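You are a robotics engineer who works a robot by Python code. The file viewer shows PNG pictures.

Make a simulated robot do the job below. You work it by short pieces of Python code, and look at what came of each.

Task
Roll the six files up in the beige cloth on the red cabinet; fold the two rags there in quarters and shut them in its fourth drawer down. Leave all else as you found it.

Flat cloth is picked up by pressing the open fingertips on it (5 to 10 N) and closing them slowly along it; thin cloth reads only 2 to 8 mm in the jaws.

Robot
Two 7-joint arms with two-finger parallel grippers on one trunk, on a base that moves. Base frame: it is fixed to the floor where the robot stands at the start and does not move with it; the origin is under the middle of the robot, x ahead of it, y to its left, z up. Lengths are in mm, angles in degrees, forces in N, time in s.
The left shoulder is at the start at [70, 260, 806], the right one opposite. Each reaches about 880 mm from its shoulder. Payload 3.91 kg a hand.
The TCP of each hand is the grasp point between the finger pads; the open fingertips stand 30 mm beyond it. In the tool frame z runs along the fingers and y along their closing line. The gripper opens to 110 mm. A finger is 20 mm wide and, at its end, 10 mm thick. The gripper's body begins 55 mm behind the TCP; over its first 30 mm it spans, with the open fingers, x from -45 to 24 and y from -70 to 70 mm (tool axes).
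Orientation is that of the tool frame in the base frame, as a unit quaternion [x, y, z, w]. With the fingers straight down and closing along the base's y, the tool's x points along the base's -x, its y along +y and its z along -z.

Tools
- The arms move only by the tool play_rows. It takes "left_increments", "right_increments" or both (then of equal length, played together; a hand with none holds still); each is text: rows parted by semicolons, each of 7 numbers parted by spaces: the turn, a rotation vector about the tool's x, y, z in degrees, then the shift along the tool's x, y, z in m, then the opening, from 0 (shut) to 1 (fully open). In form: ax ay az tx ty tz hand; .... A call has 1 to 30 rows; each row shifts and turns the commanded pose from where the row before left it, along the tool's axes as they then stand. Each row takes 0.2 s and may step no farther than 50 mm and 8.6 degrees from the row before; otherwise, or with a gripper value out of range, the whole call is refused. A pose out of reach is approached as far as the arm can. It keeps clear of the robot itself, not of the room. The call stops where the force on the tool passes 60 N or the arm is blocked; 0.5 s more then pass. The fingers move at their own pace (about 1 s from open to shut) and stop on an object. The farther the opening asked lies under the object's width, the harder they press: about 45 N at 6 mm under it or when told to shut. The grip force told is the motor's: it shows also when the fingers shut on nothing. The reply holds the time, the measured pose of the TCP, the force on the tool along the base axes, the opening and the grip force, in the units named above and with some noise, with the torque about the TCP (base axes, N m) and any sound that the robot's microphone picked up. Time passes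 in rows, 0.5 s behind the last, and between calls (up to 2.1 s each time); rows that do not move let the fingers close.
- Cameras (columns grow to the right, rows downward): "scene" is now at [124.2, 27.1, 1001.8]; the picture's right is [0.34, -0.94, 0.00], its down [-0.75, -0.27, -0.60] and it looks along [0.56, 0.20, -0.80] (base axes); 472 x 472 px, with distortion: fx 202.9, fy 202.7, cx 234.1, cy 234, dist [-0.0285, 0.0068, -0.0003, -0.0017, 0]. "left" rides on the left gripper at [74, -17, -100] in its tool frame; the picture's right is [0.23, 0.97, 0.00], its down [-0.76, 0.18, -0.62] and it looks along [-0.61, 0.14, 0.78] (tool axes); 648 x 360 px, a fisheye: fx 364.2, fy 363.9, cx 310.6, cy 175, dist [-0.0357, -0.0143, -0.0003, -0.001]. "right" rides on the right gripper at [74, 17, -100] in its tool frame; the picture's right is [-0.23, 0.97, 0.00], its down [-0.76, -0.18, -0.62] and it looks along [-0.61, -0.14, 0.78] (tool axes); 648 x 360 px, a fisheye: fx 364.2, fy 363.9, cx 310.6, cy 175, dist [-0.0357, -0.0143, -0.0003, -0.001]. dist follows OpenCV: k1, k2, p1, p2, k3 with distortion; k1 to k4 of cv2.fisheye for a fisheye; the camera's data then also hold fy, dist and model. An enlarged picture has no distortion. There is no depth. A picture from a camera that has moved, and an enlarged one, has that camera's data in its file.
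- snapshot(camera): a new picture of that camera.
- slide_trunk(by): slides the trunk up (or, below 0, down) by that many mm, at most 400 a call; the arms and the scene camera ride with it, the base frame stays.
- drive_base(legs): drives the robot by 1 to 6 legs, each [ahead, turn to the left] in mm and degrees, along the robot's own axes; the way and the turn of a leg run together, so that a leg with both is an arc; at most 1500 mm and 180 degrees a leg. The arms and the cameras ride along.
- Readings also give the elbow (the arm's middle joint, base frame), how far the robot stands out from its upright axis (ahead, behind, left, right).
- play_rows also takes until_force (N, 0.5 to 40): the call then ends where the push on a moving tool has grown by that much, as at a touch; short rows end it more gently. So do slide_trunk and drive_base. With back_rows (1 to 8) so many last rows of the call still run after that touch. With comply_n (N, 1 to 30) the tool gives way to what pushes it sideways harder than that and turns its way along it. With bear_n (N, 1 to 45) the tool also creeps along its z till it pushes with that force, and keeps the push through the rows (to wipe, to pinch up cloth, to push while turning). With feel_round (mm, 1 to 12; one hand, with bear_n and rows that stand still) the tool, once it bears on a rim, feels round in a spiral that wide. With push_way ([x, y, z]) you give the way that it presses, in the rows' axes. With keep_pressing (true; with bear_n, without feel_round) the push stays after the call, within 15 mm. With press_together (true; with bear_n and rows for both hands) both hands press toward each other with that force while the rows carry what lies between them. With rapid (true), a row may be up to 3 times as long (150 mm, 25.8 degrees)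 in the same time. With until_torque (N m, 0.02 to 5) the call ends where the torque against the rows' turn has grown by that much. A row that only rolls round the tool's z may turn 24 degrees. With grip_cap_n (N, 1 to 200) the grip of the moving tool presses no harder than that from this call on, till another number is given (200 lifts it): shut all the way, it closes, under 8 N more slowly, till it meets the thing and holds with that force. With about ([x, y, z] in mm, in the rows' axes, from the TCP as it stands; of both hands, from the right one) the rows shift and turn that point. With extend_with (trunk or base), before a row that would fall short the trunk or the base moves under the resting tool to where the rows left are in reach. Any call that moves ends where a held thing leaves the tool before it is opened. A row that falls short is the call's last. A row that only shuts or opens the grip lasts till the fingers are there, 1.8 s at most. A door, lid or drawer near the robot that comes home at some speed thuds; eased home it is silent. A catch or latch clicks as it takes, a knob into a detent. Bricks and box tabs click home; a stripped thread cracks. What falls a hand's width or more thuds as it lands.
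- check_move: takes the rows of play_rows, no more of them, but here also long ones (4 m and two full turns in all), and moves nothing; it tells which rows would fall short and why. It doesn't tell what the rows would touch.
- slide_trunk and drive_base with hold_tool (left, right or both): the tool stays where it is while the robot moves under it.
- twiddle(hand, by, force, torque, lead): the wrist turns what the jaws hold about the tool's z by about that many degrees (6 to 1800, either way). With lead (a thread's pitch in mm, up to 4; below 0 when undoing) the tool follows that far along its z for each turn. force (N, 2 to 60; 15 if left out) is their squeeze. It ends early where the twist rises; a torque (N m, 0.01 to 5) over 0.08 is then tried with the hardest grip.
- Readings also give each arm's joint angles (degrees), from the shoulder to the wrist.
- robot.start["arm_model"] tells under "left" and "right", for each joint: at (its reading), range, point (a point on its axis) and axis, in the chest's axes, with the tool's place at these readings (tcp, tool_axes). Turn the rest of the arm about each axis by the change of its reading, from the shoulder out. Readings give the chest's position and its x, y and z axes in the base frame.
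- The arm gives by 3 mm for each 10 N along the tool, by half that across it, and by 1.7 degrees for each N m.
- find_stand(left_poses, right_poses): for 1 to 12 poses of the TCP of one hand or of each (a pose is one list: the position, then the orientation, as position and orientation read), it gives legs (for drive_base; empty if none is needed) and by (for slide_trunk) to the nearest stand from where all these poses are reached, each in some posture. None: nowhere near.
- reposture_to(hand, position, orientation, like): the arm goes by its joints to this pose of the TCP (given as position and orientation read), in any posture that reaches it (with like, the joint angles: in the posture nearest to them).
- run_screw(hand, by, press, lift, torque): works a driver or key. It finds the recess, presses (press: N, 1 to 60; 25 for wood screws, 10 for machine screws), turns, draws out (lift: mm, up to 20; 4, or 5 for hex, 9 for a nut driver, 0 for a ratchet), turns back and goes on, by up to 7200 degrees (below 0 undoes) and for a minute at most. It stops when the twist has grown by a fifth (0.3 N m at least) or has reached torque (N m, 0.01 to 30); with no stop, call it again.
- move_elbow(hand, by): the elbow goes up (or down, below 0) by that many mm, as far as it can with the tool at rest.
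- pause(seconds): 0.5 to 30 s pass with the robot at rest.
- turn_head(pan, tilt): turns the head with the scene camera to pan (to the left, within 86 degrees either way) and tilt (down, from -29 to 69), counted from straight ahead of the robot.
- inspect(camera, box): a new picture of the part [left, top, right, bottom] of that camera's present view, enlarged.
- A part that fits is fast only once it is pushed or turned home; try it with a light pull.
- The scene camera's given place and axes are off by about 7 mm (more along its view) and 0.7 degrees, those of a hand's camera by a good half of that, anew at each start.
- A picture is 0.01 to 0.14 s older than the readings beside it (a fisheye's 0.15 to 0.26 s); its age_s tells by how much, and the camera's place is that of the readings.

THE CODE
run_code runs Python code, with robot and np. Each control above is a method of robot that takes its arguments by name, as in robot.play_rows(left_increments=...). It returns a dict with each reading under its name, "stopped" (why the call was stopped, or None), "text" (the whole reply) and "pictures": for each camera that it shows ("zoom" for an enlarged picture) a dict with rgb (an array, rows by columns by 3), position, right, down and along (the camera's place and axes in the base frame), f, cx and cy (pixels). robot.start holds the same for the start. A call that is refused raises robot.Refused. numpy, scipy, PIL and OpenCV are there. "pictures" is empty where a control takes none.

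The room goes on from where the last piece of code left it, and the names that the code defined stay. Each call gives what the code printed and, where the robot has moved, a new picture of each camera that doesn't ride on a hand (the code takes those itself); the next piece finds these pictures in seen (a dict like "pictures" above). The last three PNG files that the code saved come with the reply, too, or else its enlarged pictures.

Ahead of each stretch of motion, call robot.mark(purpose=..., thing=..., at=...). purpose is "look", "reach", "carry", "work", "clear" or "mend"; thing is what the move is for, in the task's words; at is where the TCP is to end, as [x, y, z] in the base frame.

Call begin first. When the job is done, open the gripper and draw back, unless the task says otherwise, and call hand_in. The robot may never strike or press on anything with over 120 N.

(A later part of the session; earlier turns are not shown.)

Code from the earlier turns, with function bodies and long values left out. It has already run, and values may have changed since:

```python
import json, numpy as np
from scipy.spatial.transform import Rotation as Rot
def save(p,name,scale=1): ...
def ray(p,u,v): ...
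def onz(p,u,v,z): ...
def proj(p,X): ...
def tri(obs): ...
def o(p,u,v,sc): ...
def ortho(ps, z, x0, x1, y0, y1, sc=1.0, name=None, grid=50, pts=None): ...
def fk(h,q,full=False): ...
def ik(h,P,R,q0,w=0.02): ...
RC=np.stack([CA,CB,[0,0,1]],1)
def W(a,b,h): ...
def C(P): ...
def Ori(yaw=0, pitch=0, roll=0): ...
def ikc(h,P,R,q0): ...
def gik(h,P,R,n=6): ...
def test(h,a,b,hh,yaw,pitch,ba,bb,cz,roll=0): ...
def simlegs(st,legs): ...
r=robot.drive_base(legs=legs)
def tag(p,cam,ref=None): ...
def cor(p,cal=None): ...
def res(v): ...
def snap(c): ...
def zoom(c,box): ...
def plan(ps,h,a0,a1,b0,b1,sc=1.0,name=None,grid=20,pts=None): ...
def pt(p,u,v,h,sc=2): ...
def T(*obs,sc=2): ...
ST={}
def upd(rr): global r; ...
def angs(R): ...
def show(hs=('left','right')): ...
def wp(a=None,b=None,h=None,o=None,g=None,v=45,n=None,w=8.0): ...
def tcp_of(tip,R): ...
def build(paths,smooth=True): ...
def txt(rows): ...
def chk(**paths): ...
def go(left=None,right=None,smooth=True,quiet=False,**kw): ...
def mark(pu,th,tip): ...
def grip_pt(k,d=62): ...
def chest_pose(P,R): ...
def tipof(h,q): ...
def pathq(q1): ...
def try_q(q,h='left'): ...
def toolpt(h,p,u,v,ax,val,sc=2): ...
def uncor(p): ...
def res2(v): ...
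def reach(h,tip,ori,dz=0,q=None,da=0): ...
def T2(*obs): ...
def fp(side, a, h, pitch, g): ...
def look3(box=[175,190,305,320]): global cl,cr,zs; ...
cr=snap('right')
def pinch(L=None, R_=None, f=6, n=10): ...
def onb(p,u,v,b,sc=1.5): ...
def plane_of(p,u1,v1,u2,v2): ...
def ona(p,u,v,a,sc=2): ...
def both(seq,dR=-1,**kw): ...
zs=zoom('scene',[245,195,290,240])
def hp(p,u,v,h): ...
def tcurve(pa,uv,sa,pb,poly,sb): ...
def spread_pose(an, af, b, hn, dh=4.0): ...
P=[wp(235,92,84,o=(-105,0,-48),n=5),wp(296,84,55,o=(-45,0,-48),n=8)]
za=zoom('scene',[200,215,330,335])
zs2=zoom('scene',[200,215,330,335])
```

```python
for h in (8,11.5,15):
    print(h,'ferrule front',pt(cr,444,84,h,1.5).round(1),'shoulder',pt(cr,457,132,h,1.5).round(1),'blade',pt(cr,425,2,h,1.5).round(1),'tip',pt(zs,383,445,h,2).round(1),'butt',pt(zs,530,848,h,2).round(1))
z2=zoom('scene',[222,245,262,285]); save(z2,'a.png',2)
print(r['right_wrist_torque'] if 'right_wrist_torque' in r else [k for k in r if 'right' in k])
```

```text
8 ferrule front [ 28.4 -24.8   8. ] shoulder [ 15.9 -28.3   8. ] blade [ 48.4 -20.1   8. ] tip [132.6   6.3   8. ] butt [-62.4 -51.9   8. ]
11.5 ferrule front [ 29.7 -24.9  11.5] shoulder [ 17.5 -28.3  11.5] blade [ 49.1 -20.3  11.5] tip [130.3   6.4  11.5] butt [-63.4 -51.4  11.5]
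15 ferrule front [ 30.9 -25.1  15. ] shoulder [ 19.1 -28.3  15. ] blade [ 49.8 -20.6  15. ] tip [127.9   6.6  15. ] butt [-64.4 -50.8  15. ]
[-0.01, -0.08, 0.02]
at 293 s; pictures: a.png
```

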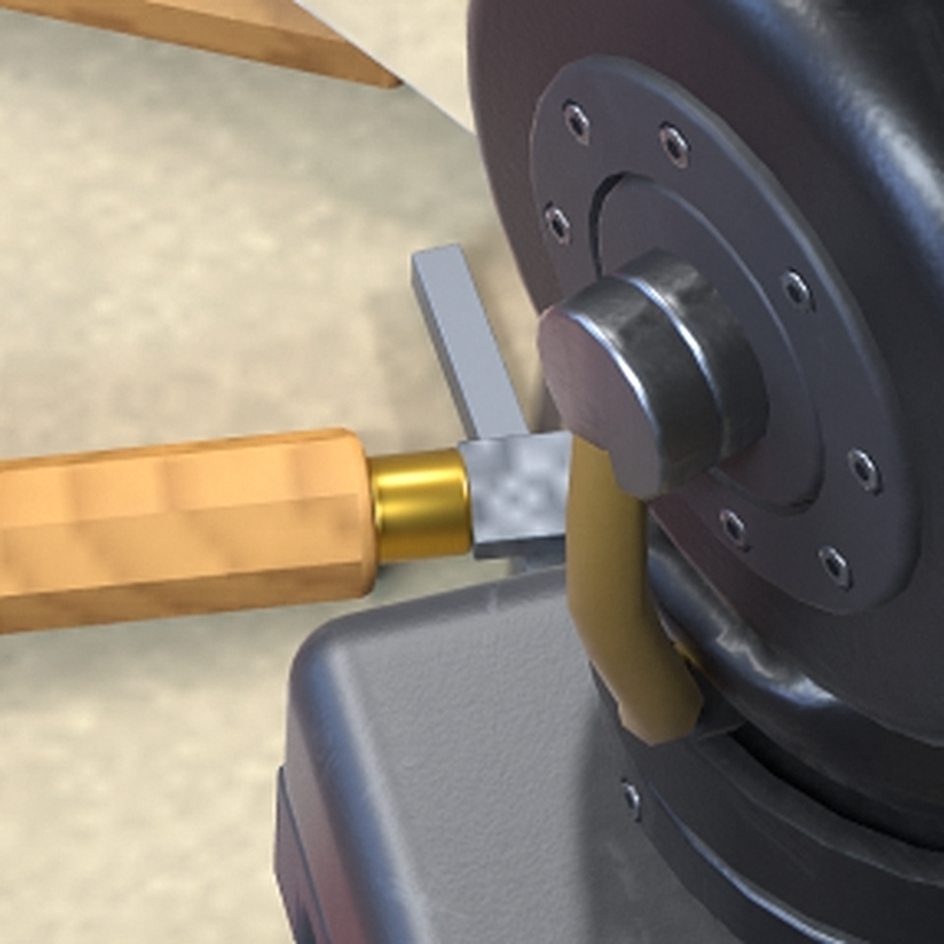

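```python
def turn_about(h,P,axis,ang,shift=(0,0,0),base=None):
    tip,R=(ST[h]['tip'],ST[h]['R']) if base is None else base
    Q=Rot.from_rotvec(np.radians(ang)*np.array(axis,float)/np.linalg.norm(axis)).as_matrix()
    return np.array(P)+Q@(tip-np.array(P))+np.array(shift), RC@Q@RC.T@R
SQ0=(ST['right']['tip'].copy(),ST['right']['R'].copy());SQT=np.array([131,6,8.])
u=np.array([np.cos(np.radians(16.5)),np.sin(np.radians(16.5)),0]);ax=np.array([-u[1],u[0],0])
P=[]
for ang,s in [(10,0),(20,2),(30,6),(42,14)]:
    t,R=turn_about('right',SQT,ax,ang,-u*s+[0,0,1.5]);P.append(wp(*t,o=R,n=2));print(t.round(0),angs(R))
for s in (35,60,85):
    t,R=turn_about('right',SQT,ax,42,-u*s+[0,0,1.5]);P.append(wp(*t,o=R,n=2))
chk(right=P)
```

```text
[  0. -33.  32.] [-164.1   -9.5   -2.7]
[  4. -32.  56.] [-163.3  -19.    -5.8]
[ 10. -30.  78.] [-162.   -28.5   -9.2]
[ 18. -28. 101.] [-159.2  -39.8  -14.2]
{'right': 14}
every row is in reach
at 293 s; pictures: scene
```

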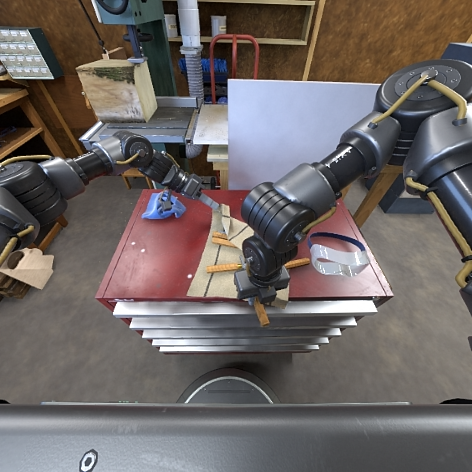

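```python
mark('mend','square file (one of the six files)',(-26,-41,101))
rr=go(right=P[:6],smooth=False)
look3([175,180,335,340])
```

```text
right tip [-25.4 -40.4 101.3] ypr [-159.1  -39.8  -14.1] open 18.4 grip 22.0 F [-0.4  0.1 -1.5] q [ 108    2 -112  104  -70   54   -7]
t 296.0 stopped None ["right joints allow a turn about the tool's z of: [180.0, -180.0]"]
at 296 s; pictures: scene, a.png, b.png
```

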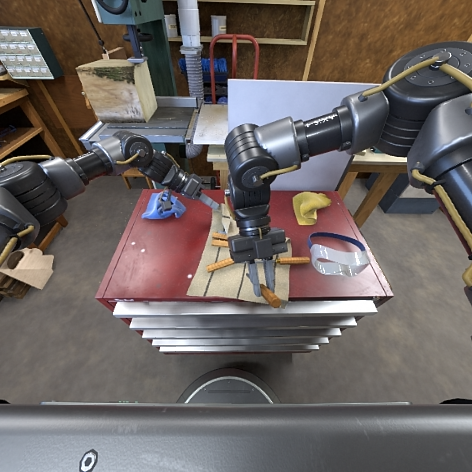

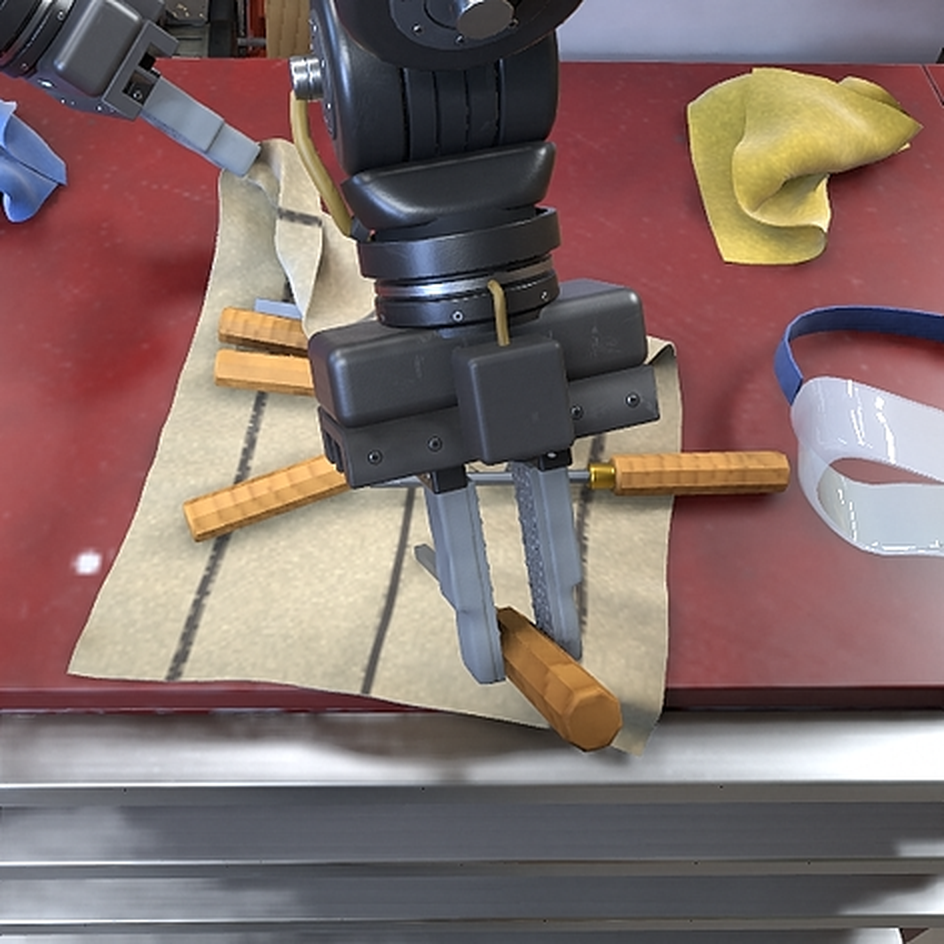

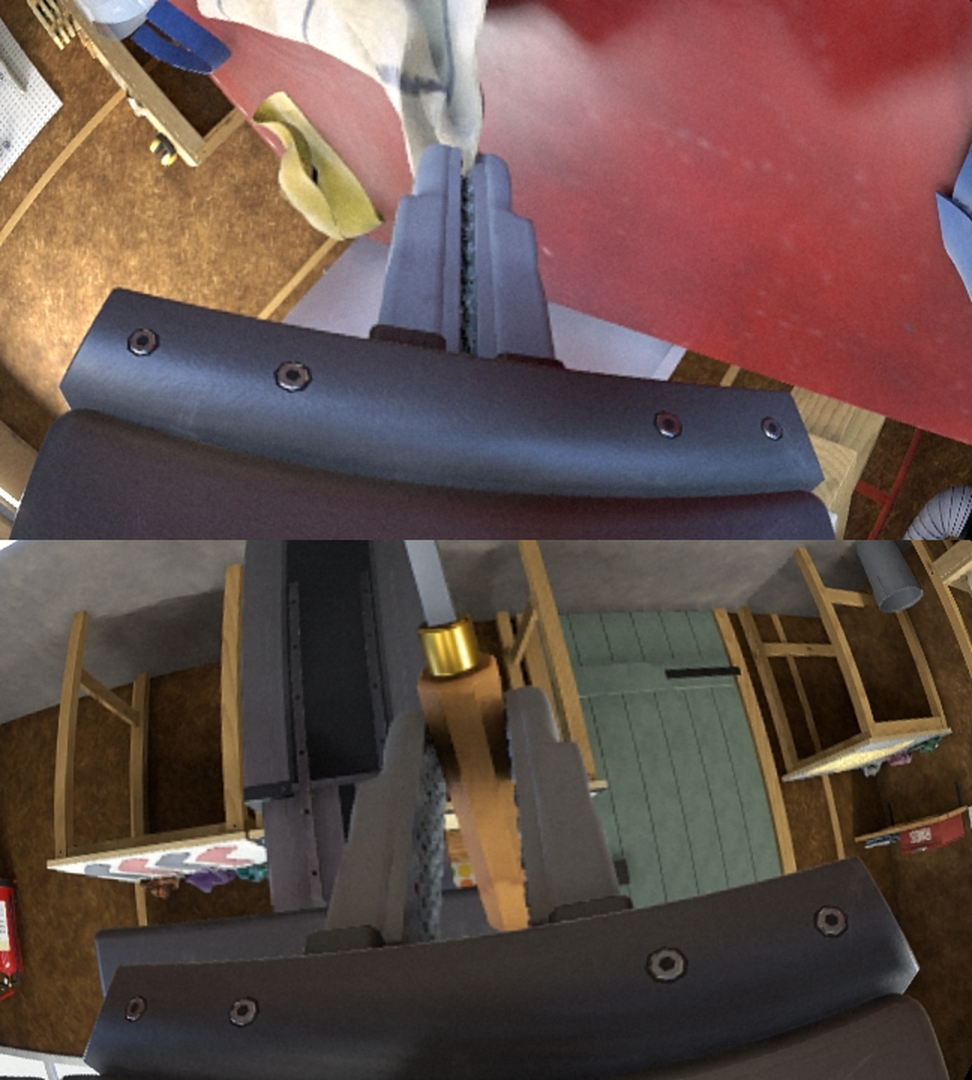

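```python
mark('carry','square file (one of the six files)',(40,-75,45))
P=[wp(-5,-50,92,o=(215,-20,-8)),wp(35,-78,48,o=(257,0,0))]
chk(right=P)
rr=go(right=P)
look3([175,180,335,340])
zs2=zoom('scene',[190,195,320,325])
plan(zs2,12,-40,300,-240,130,sc=2.6,name='c.png')
```

```text
{'right': 11}
every row is in reach
right tip [ 35.2 -79.1  48.4] ypr [-103.    -0.    -0.2] open 18.4 grip 21.6 F [-0.4  0.2 -1. ] q [ 112   13 -114  131  -62    5  -52]
t 298.5 stopped None ["right joints allow a turn about the tool's z of: [220.0, -120.0]"]
at 299 s; pictures: scene, a.png, b.png, c.png
```

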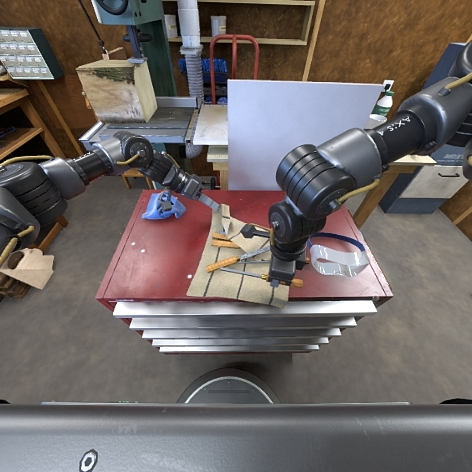

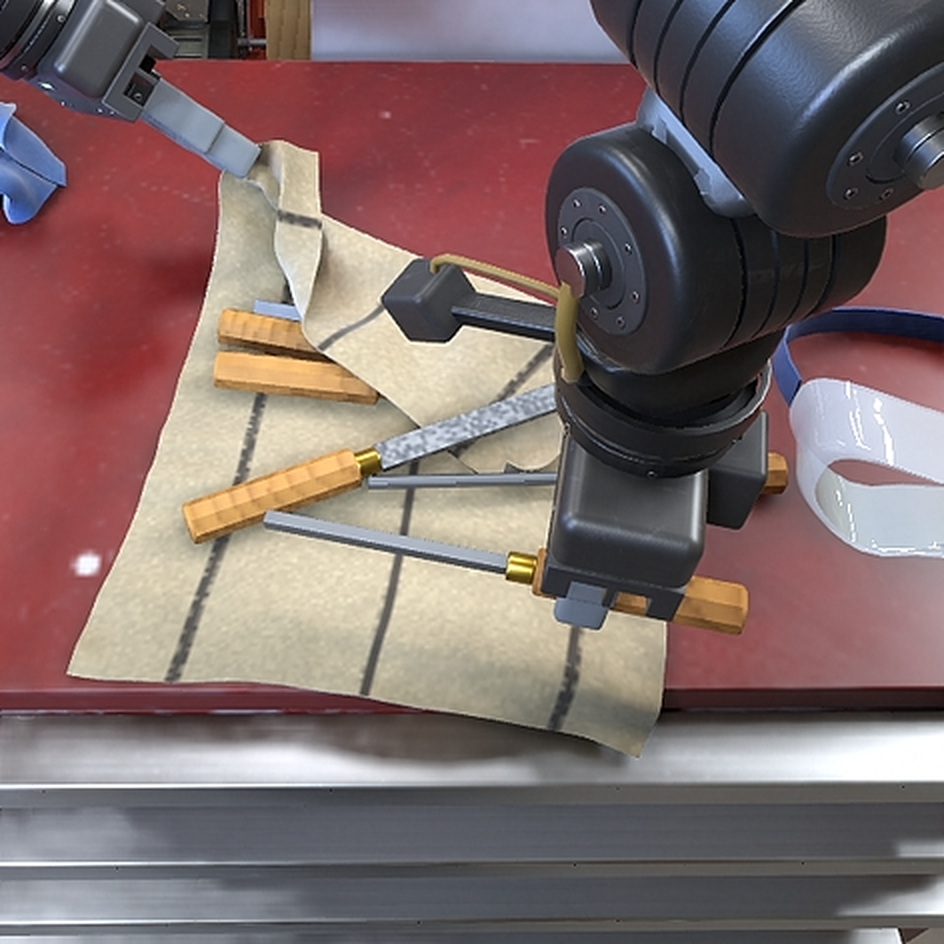

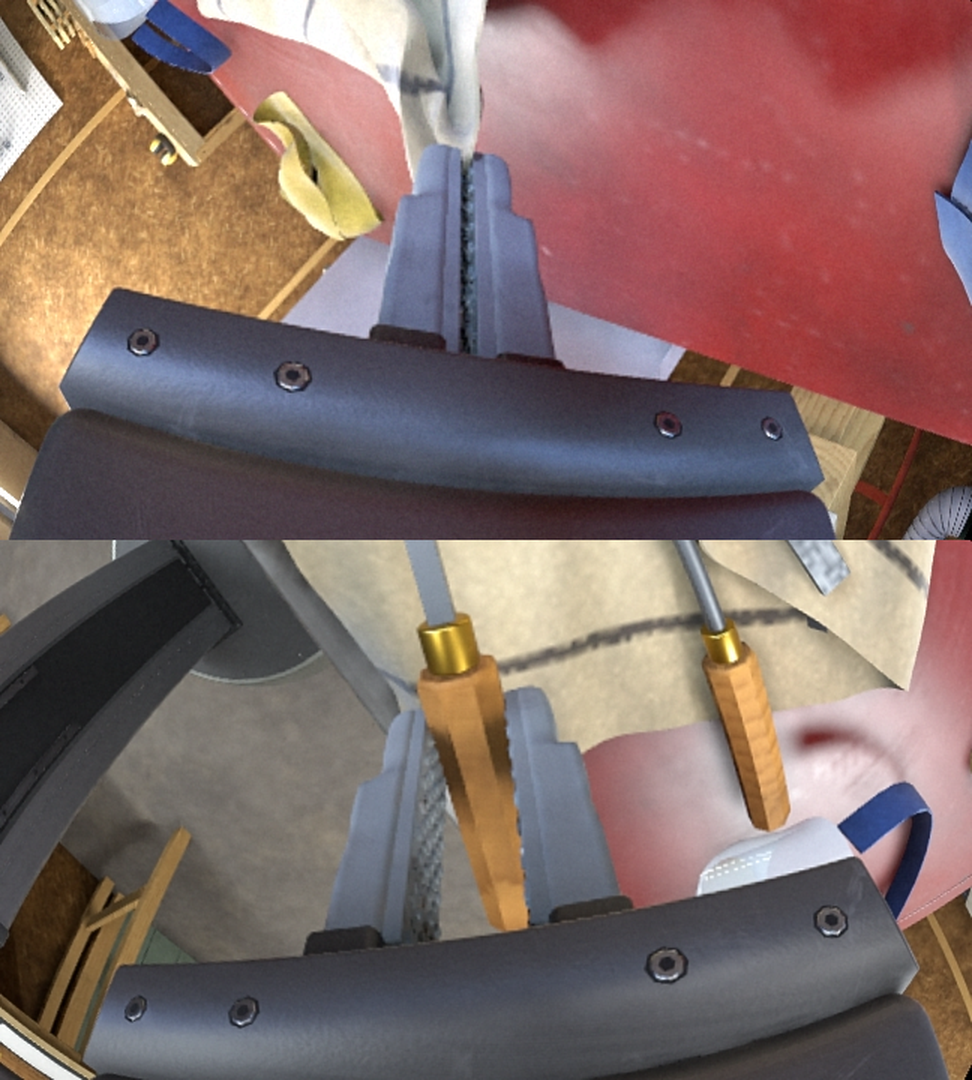

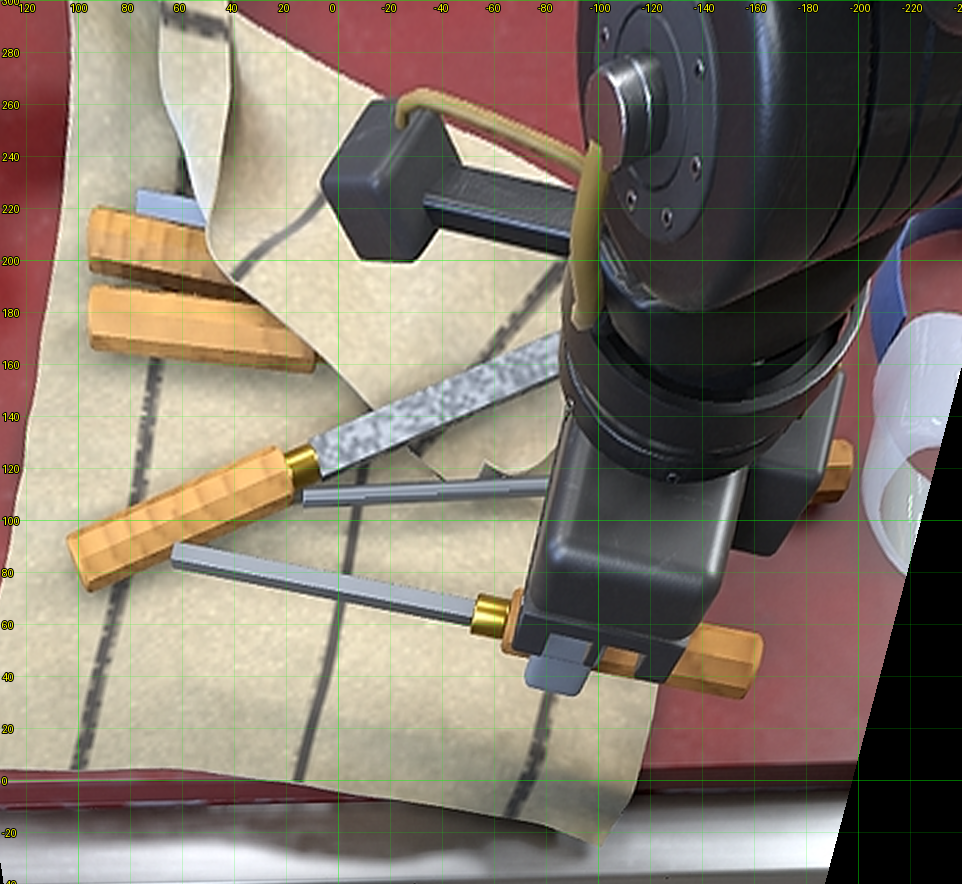

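```python
PL=[wp(326,76,18,o=(-8,0,-36),n=5)];PR=[wp(25,-150,58,n=5)]
chk(left=PL)
mark('mend','beige cloth',(326,76,18))
go(left=PL,right=PR,quiet=True)
mark('reach','rasp (one of the six files)',(110,40,45))
rr=go(left=[wp(326,78,19,g=18,n=2),wp(322,104,56,v=24),wp(200,90,95,o=(-40,0,-15),g=30),wp(108,44,48,o=(-66,0,0))])
look3([175,180,335,340])
zs2=zoom('scene',[190,180,320,310])
plan(zs2,12,0,400,-240,130,sc=2.4,name='c.png')
```

```text
{'left': 5}
every row is in reach
left tip [107.4  45.3  46.6] ypr [-66.3   0.3  -0. ] open 30.8 grip 0.0 F [-0.1 -0.2  0.1] q [ 106    1 -107  104  -70   11  125]
t 303.8 stopped None ["left joints allow a turn about the tool's z of: [310.0, -50.0]"]
at 304 s; pictures: scene, a.png, b.png, c.png
```

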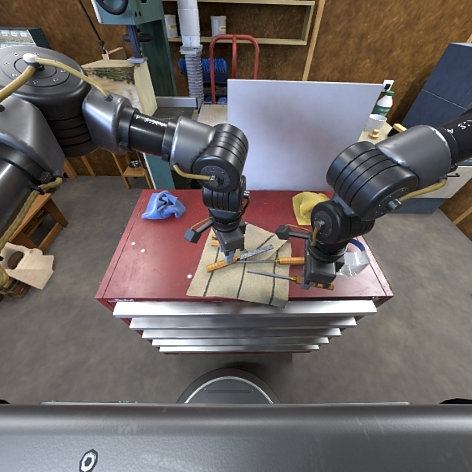

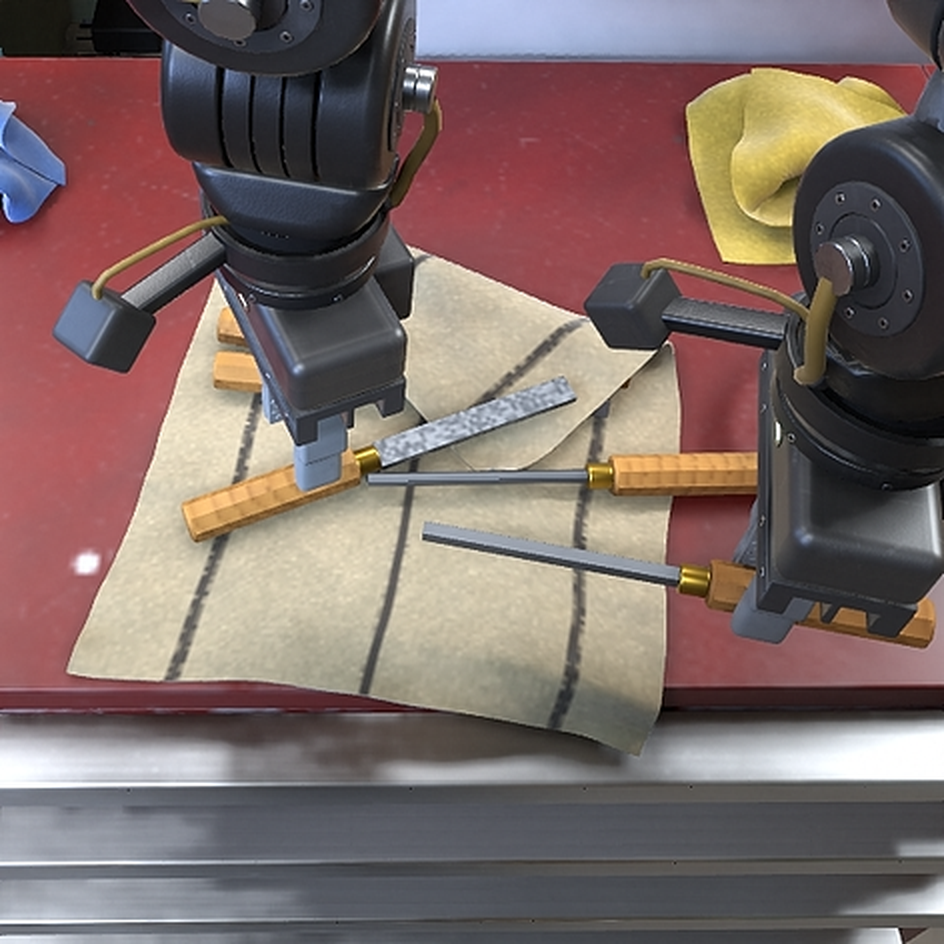

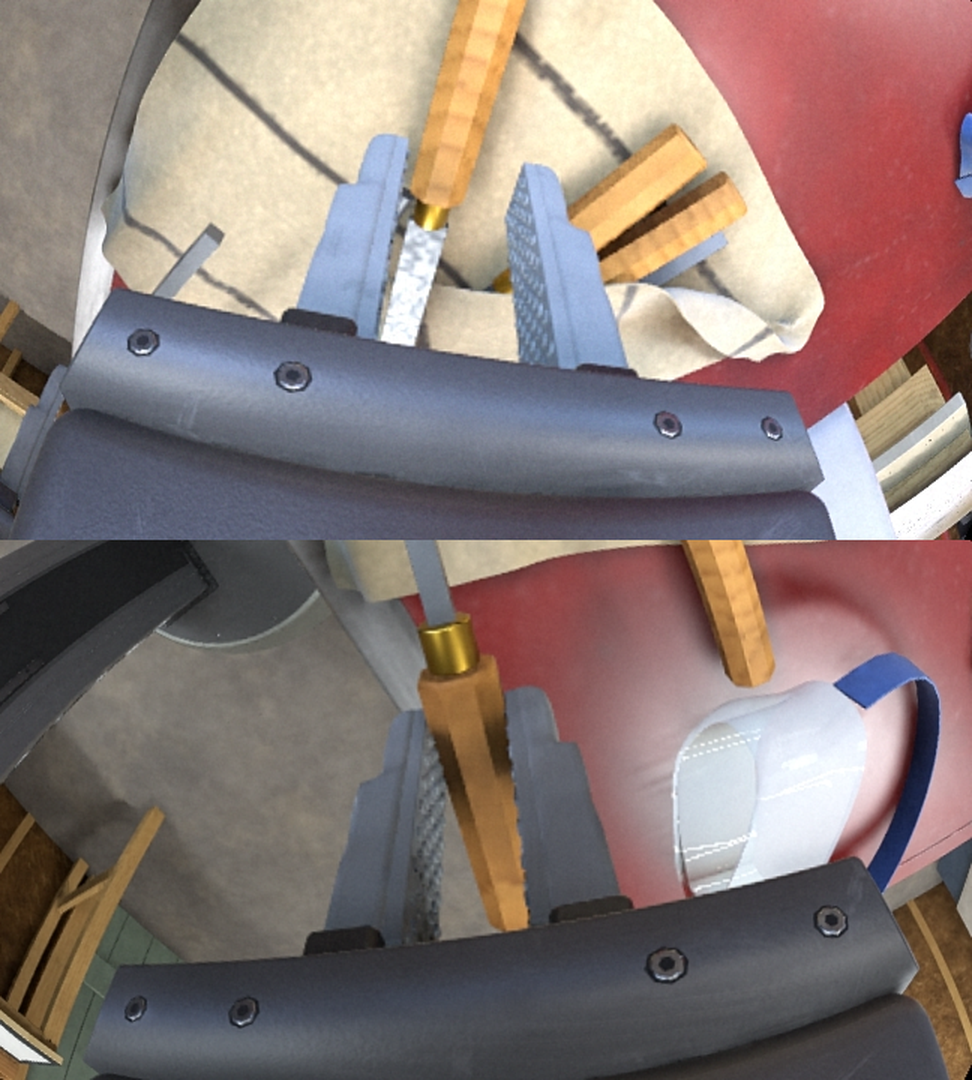

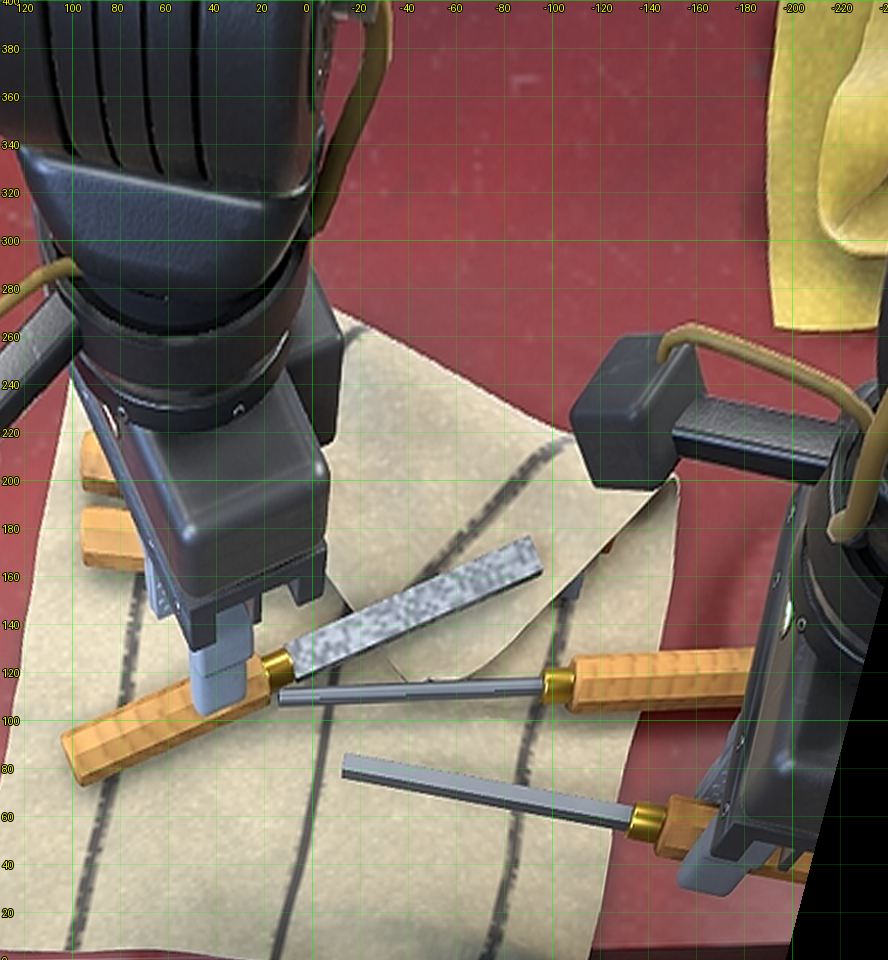

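```python
J=T2((cl,434,205,1.5),(zs,360,462,2));print('junction',J)
print('blade root far corner',T2((cl,446,230,1.5),(zs,372,444,2)),'near corner',T2((cl,408,222,1.5),(zs,384,464,2)))
print('butt',pt(zs,190,522,12,2).round(1))
for h in (20,25,30): print('tip',h,pt(zs,572,388,h,2).round(1))
mark('mend','rasp (one of the six files)',(103,55,7))
go(left=[wp(103,55,30,n=1),wp(103,55,7,v=12)],quiet=True)
rr=go(left=[wp(g=0,n=4),wp(n=2)],grip_cap_n=30)
look3([175,180,335,340])
```

```text
junction ([118.8, 17.7, 13.2], [0.0, 0.0])
blade root far corner ([128.5, 11.8, 14.6], [0.3, 0.3]) near corner ([115.6, 6.2, 15.1], [1.0, 1.0])
butt [83.2 99.5 12. ]
tip 20 [162.8 -92.5  20. ]
tip 25 [159.  -91.3  25. ]
tip 30 [155.2 -90.   30. ]
left tip [103.2  54.7   6.6] ypr [-66.2   0.1  -0.2] open 18.6 grip 24.6 F [ 0.2 -0.2  0.3] q [ 101    2 -110  104  -68    6  125]
t 306.6 stopped None ["left joints allow a turn about the tool's z of: [310.0, -50.0]"]
at 307 s; pictures: scene, a.png, b.png
```

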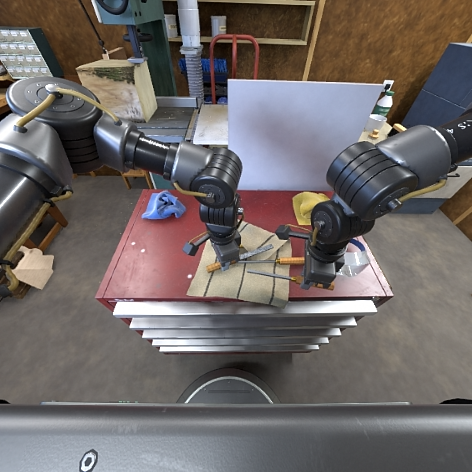

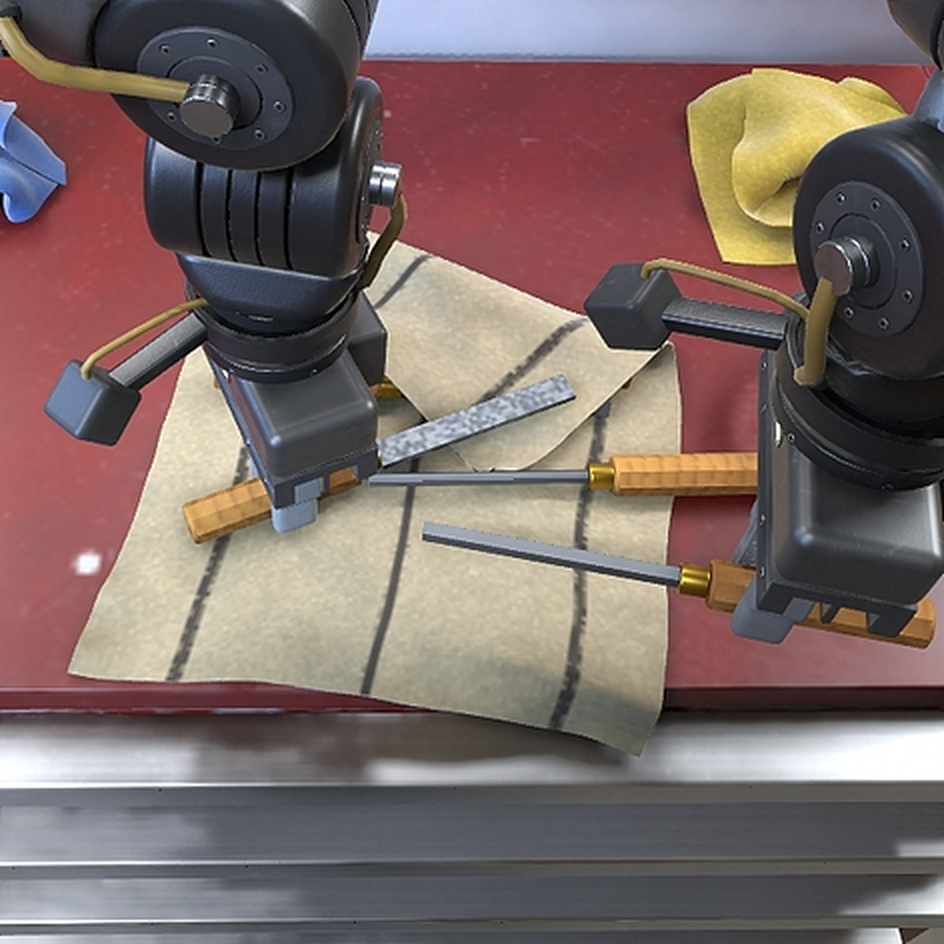

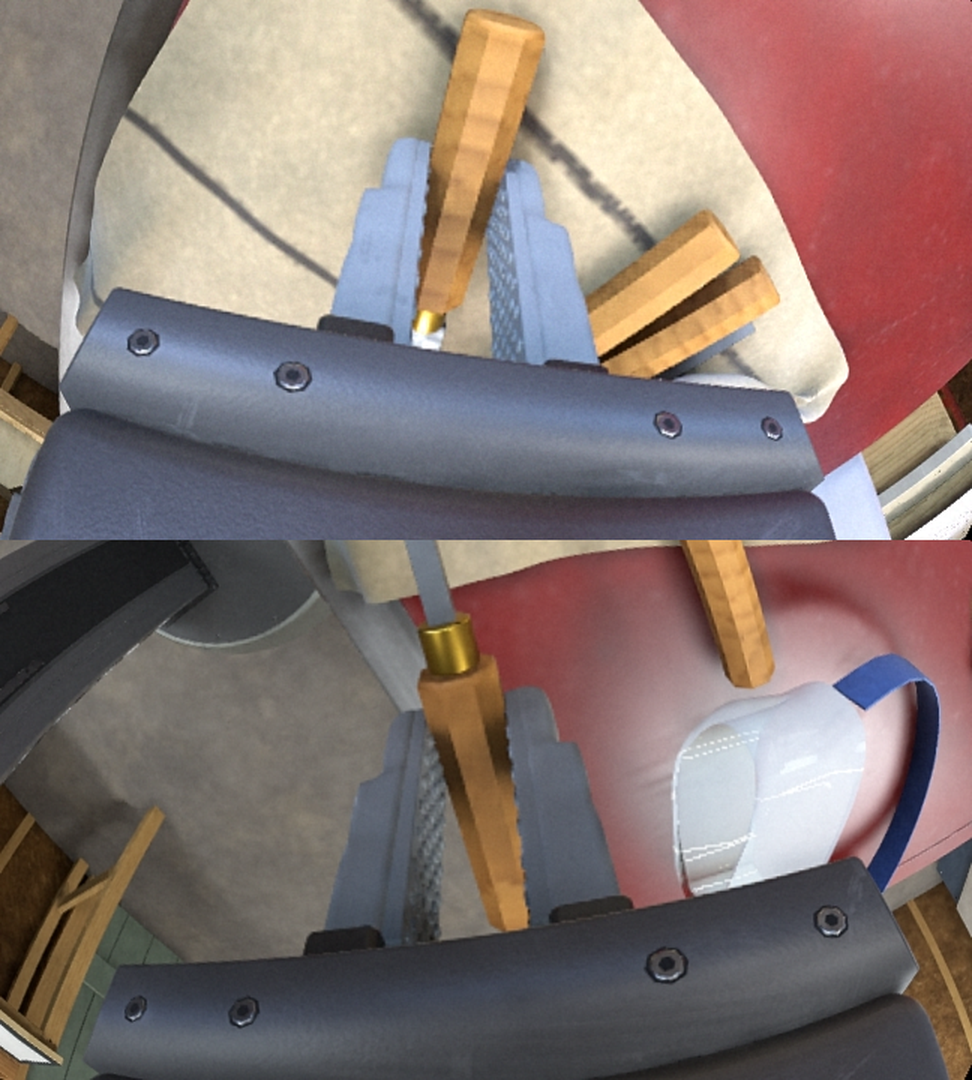

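```python
mark('mend','rasp (one of the six files)',(141,185,14))
rr=go(left=[wp(103,58,32,v=14),wp(128,150,32,o=(-84,0,0)),wp(140,188,16,o=(-90,0,0),v=20)])
look3([175,180,335,340])
z2=zoom('scene',[215,215,295,285]); save(z2,'c.png',2)
```

```text
left tip [140.5 188.5  16.8] ypr [-89.7  -0.1   0.1] open 18.6 grip 24.1 F [ 0.1 -0.1 -0.6] q [ 105   20 -116  109  -66    7   87]
t 308.7 stopped None ["left joints allow a turn about the tool's z of: [260.0, -80.0]"]
at 309 s; pictures: scene, a.png, b.png, c.png
```

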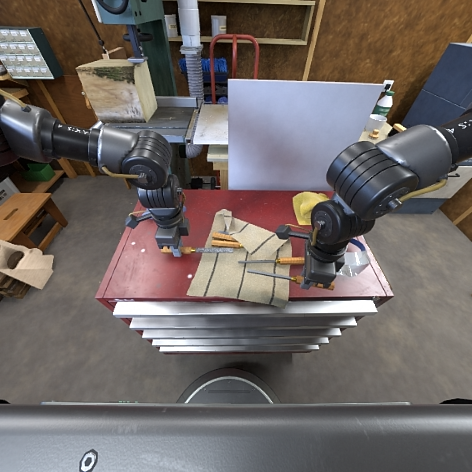

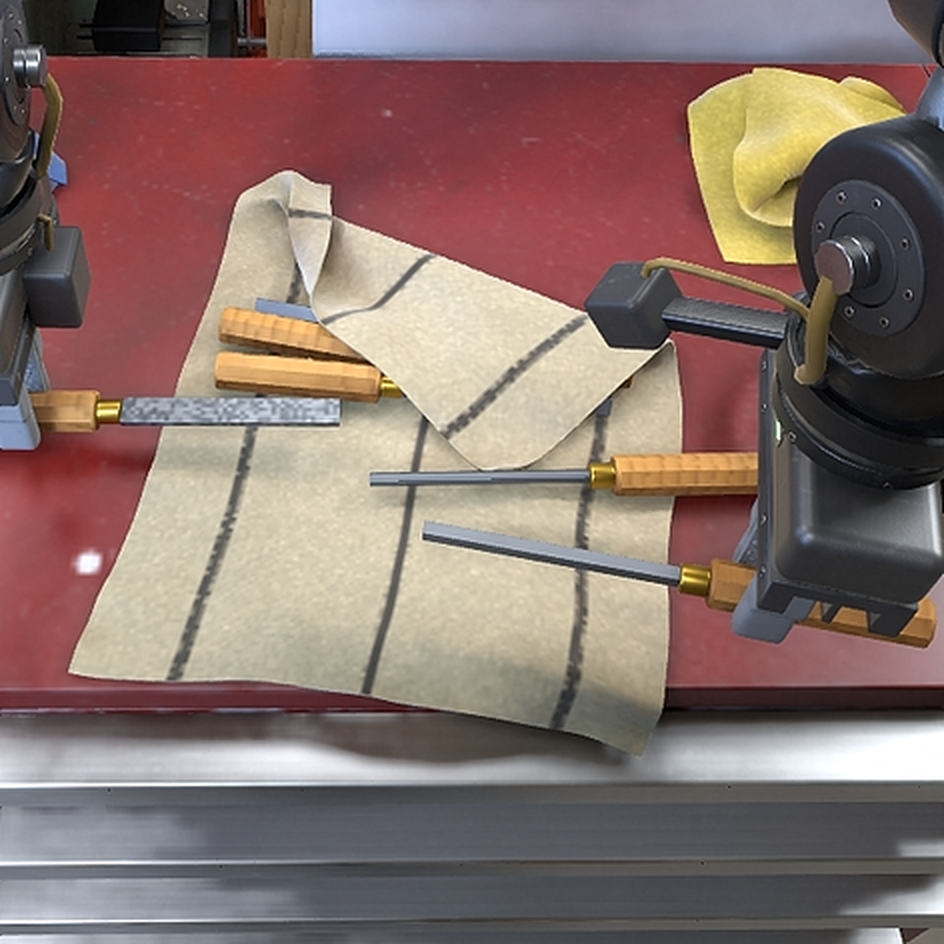

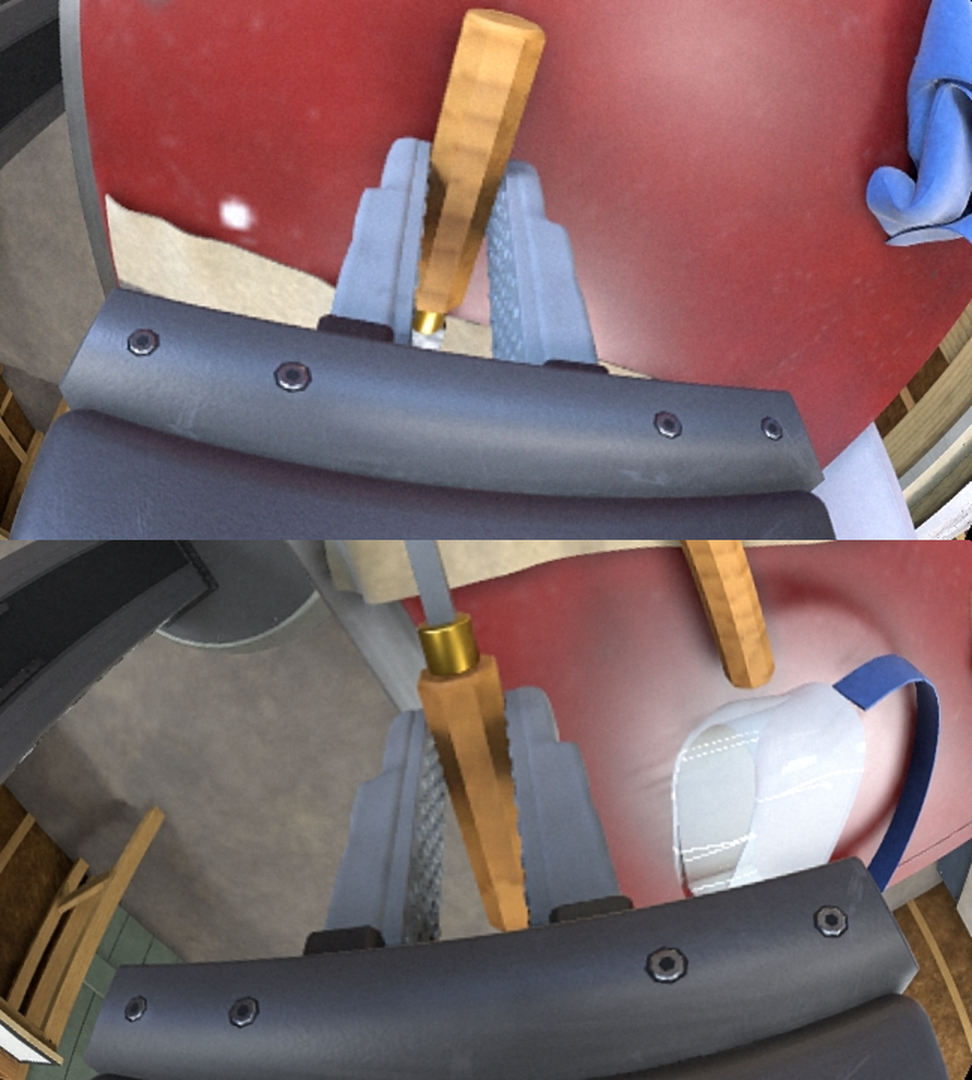

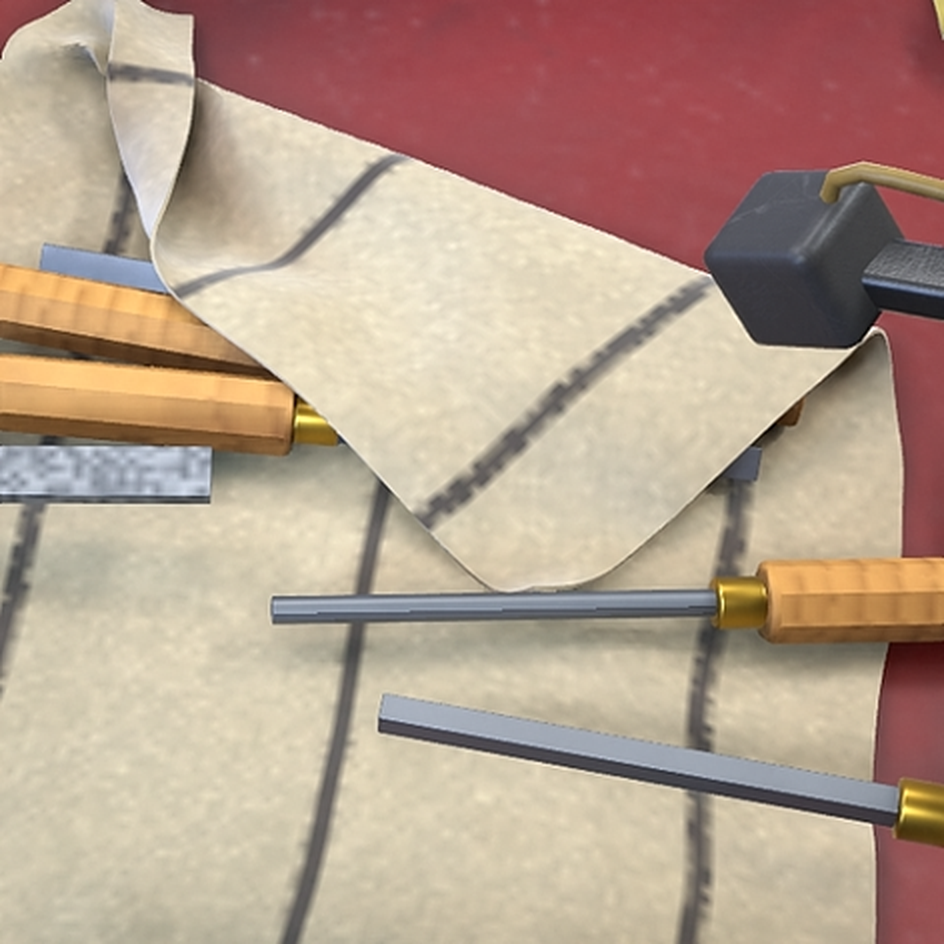

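```python
print('tip top centre',ona(z2,211,471,141),ona(zs,121,409,141), onb(z2,211,471,28.5))
for h in (5,10,15,20):
    print(h,'edge',pt(z2,383,480,h).round(0),pt(z2,425,527,h).round(0),pt(z2,500,588,h).round(0),pt(z2,600,575,h).round(0),pt(z2,720,480,h).round(0))
print('front-left handle front-bottom',pt(z2,290,452,4).round(0),pt(zs,215,385,4).round(0),'blade tip',pt(z2,757,465,10).round(0))
```

```text
tip top centre [141.   29.   25.4] [141.  139.8  23.1] [-191.2   28.5  481.4]
5 edge [154. -16.   5.] [140. -26.   5.] [121. -44.   5.] [126. -70.   5.] [ 156. -104.    5.]
10 edge [150. -15.  10.] [136. -26.  10.] [118. -44.  10.] [123. -69.  10.] [ 153. -103.   10.]
15 edge [147. -15.  15.] [133. -25.  15.] [115. -43.  15.] [119. -68.  15.] [ 149. -101.   15.]
20 edge [143. -14.  20.] [129. -24.  20.] [112. -42.  20.] [116. -67.  20.] [ 145. -100.   20.]
front-left handle front-bottom [163.   8.   4.] [172.  96.   4.] blade tip [ 158. -113.   10.]
at 309 s; pictures: none, as the robot has not moved
```

```python
rr=go(left=[wp(141,172,8.5,o=(-90,0,4),n=3),wp(141,118,8.5,v=10)],smooth=False)
z2=zoom('scene',[215,215,295,285]); save(z2,'c.png',2)
```

```text
left tip [140.6 116.9   8.4] ypr [-90.3   0.3   3.8] open 18.6 grip 24.8 F [-0.1 -0.1 -0.2] q [ 104    7 -115  102  -68    9   93]
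t 311.0 stopped None ["left joints allow a turn about the tool's z of: [270.0, -80.0]"]
at 311 s; pictures: scene, c.png
```

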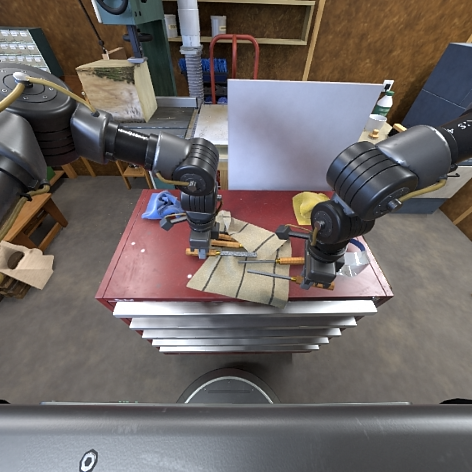

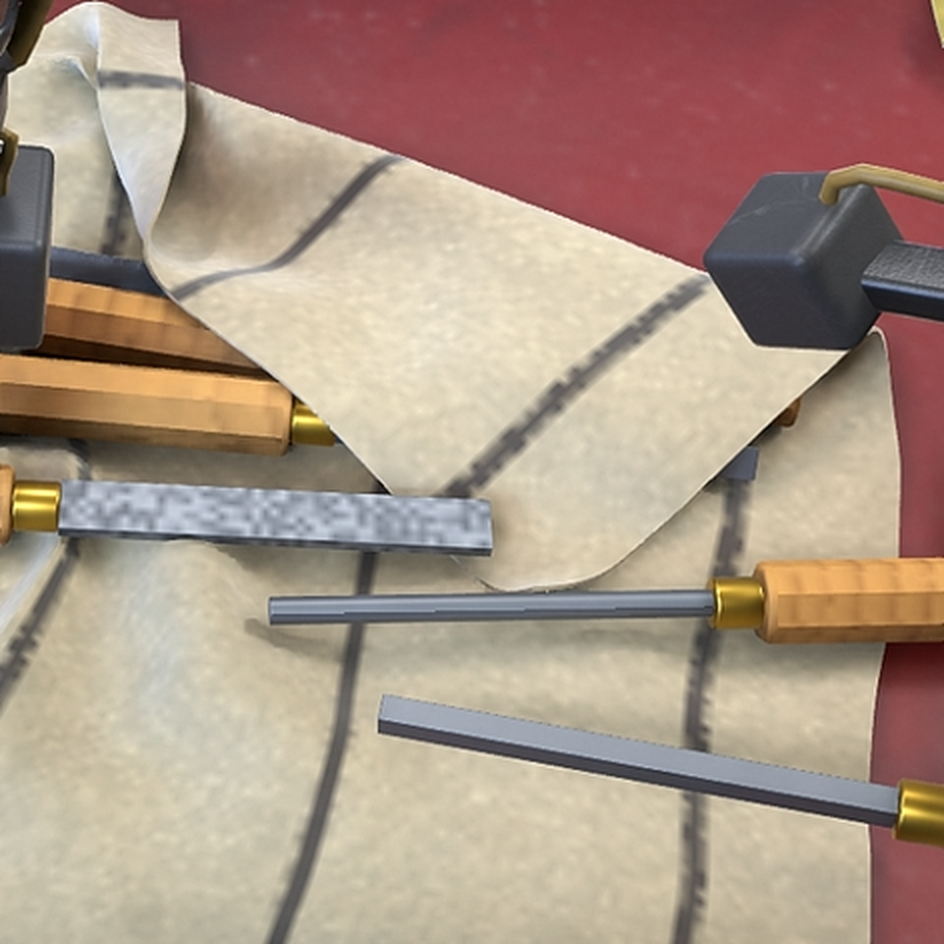

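```python
look3([170,190,310,330])
print('tip top',ona(z2,491,524,140),'root',ona(z2,62,506,140.5))
```

```text
tip top [140.  -43.4   6.5] root [140.5  66.4  10. ]
at 311 s; pictures: a.png, b.png
```

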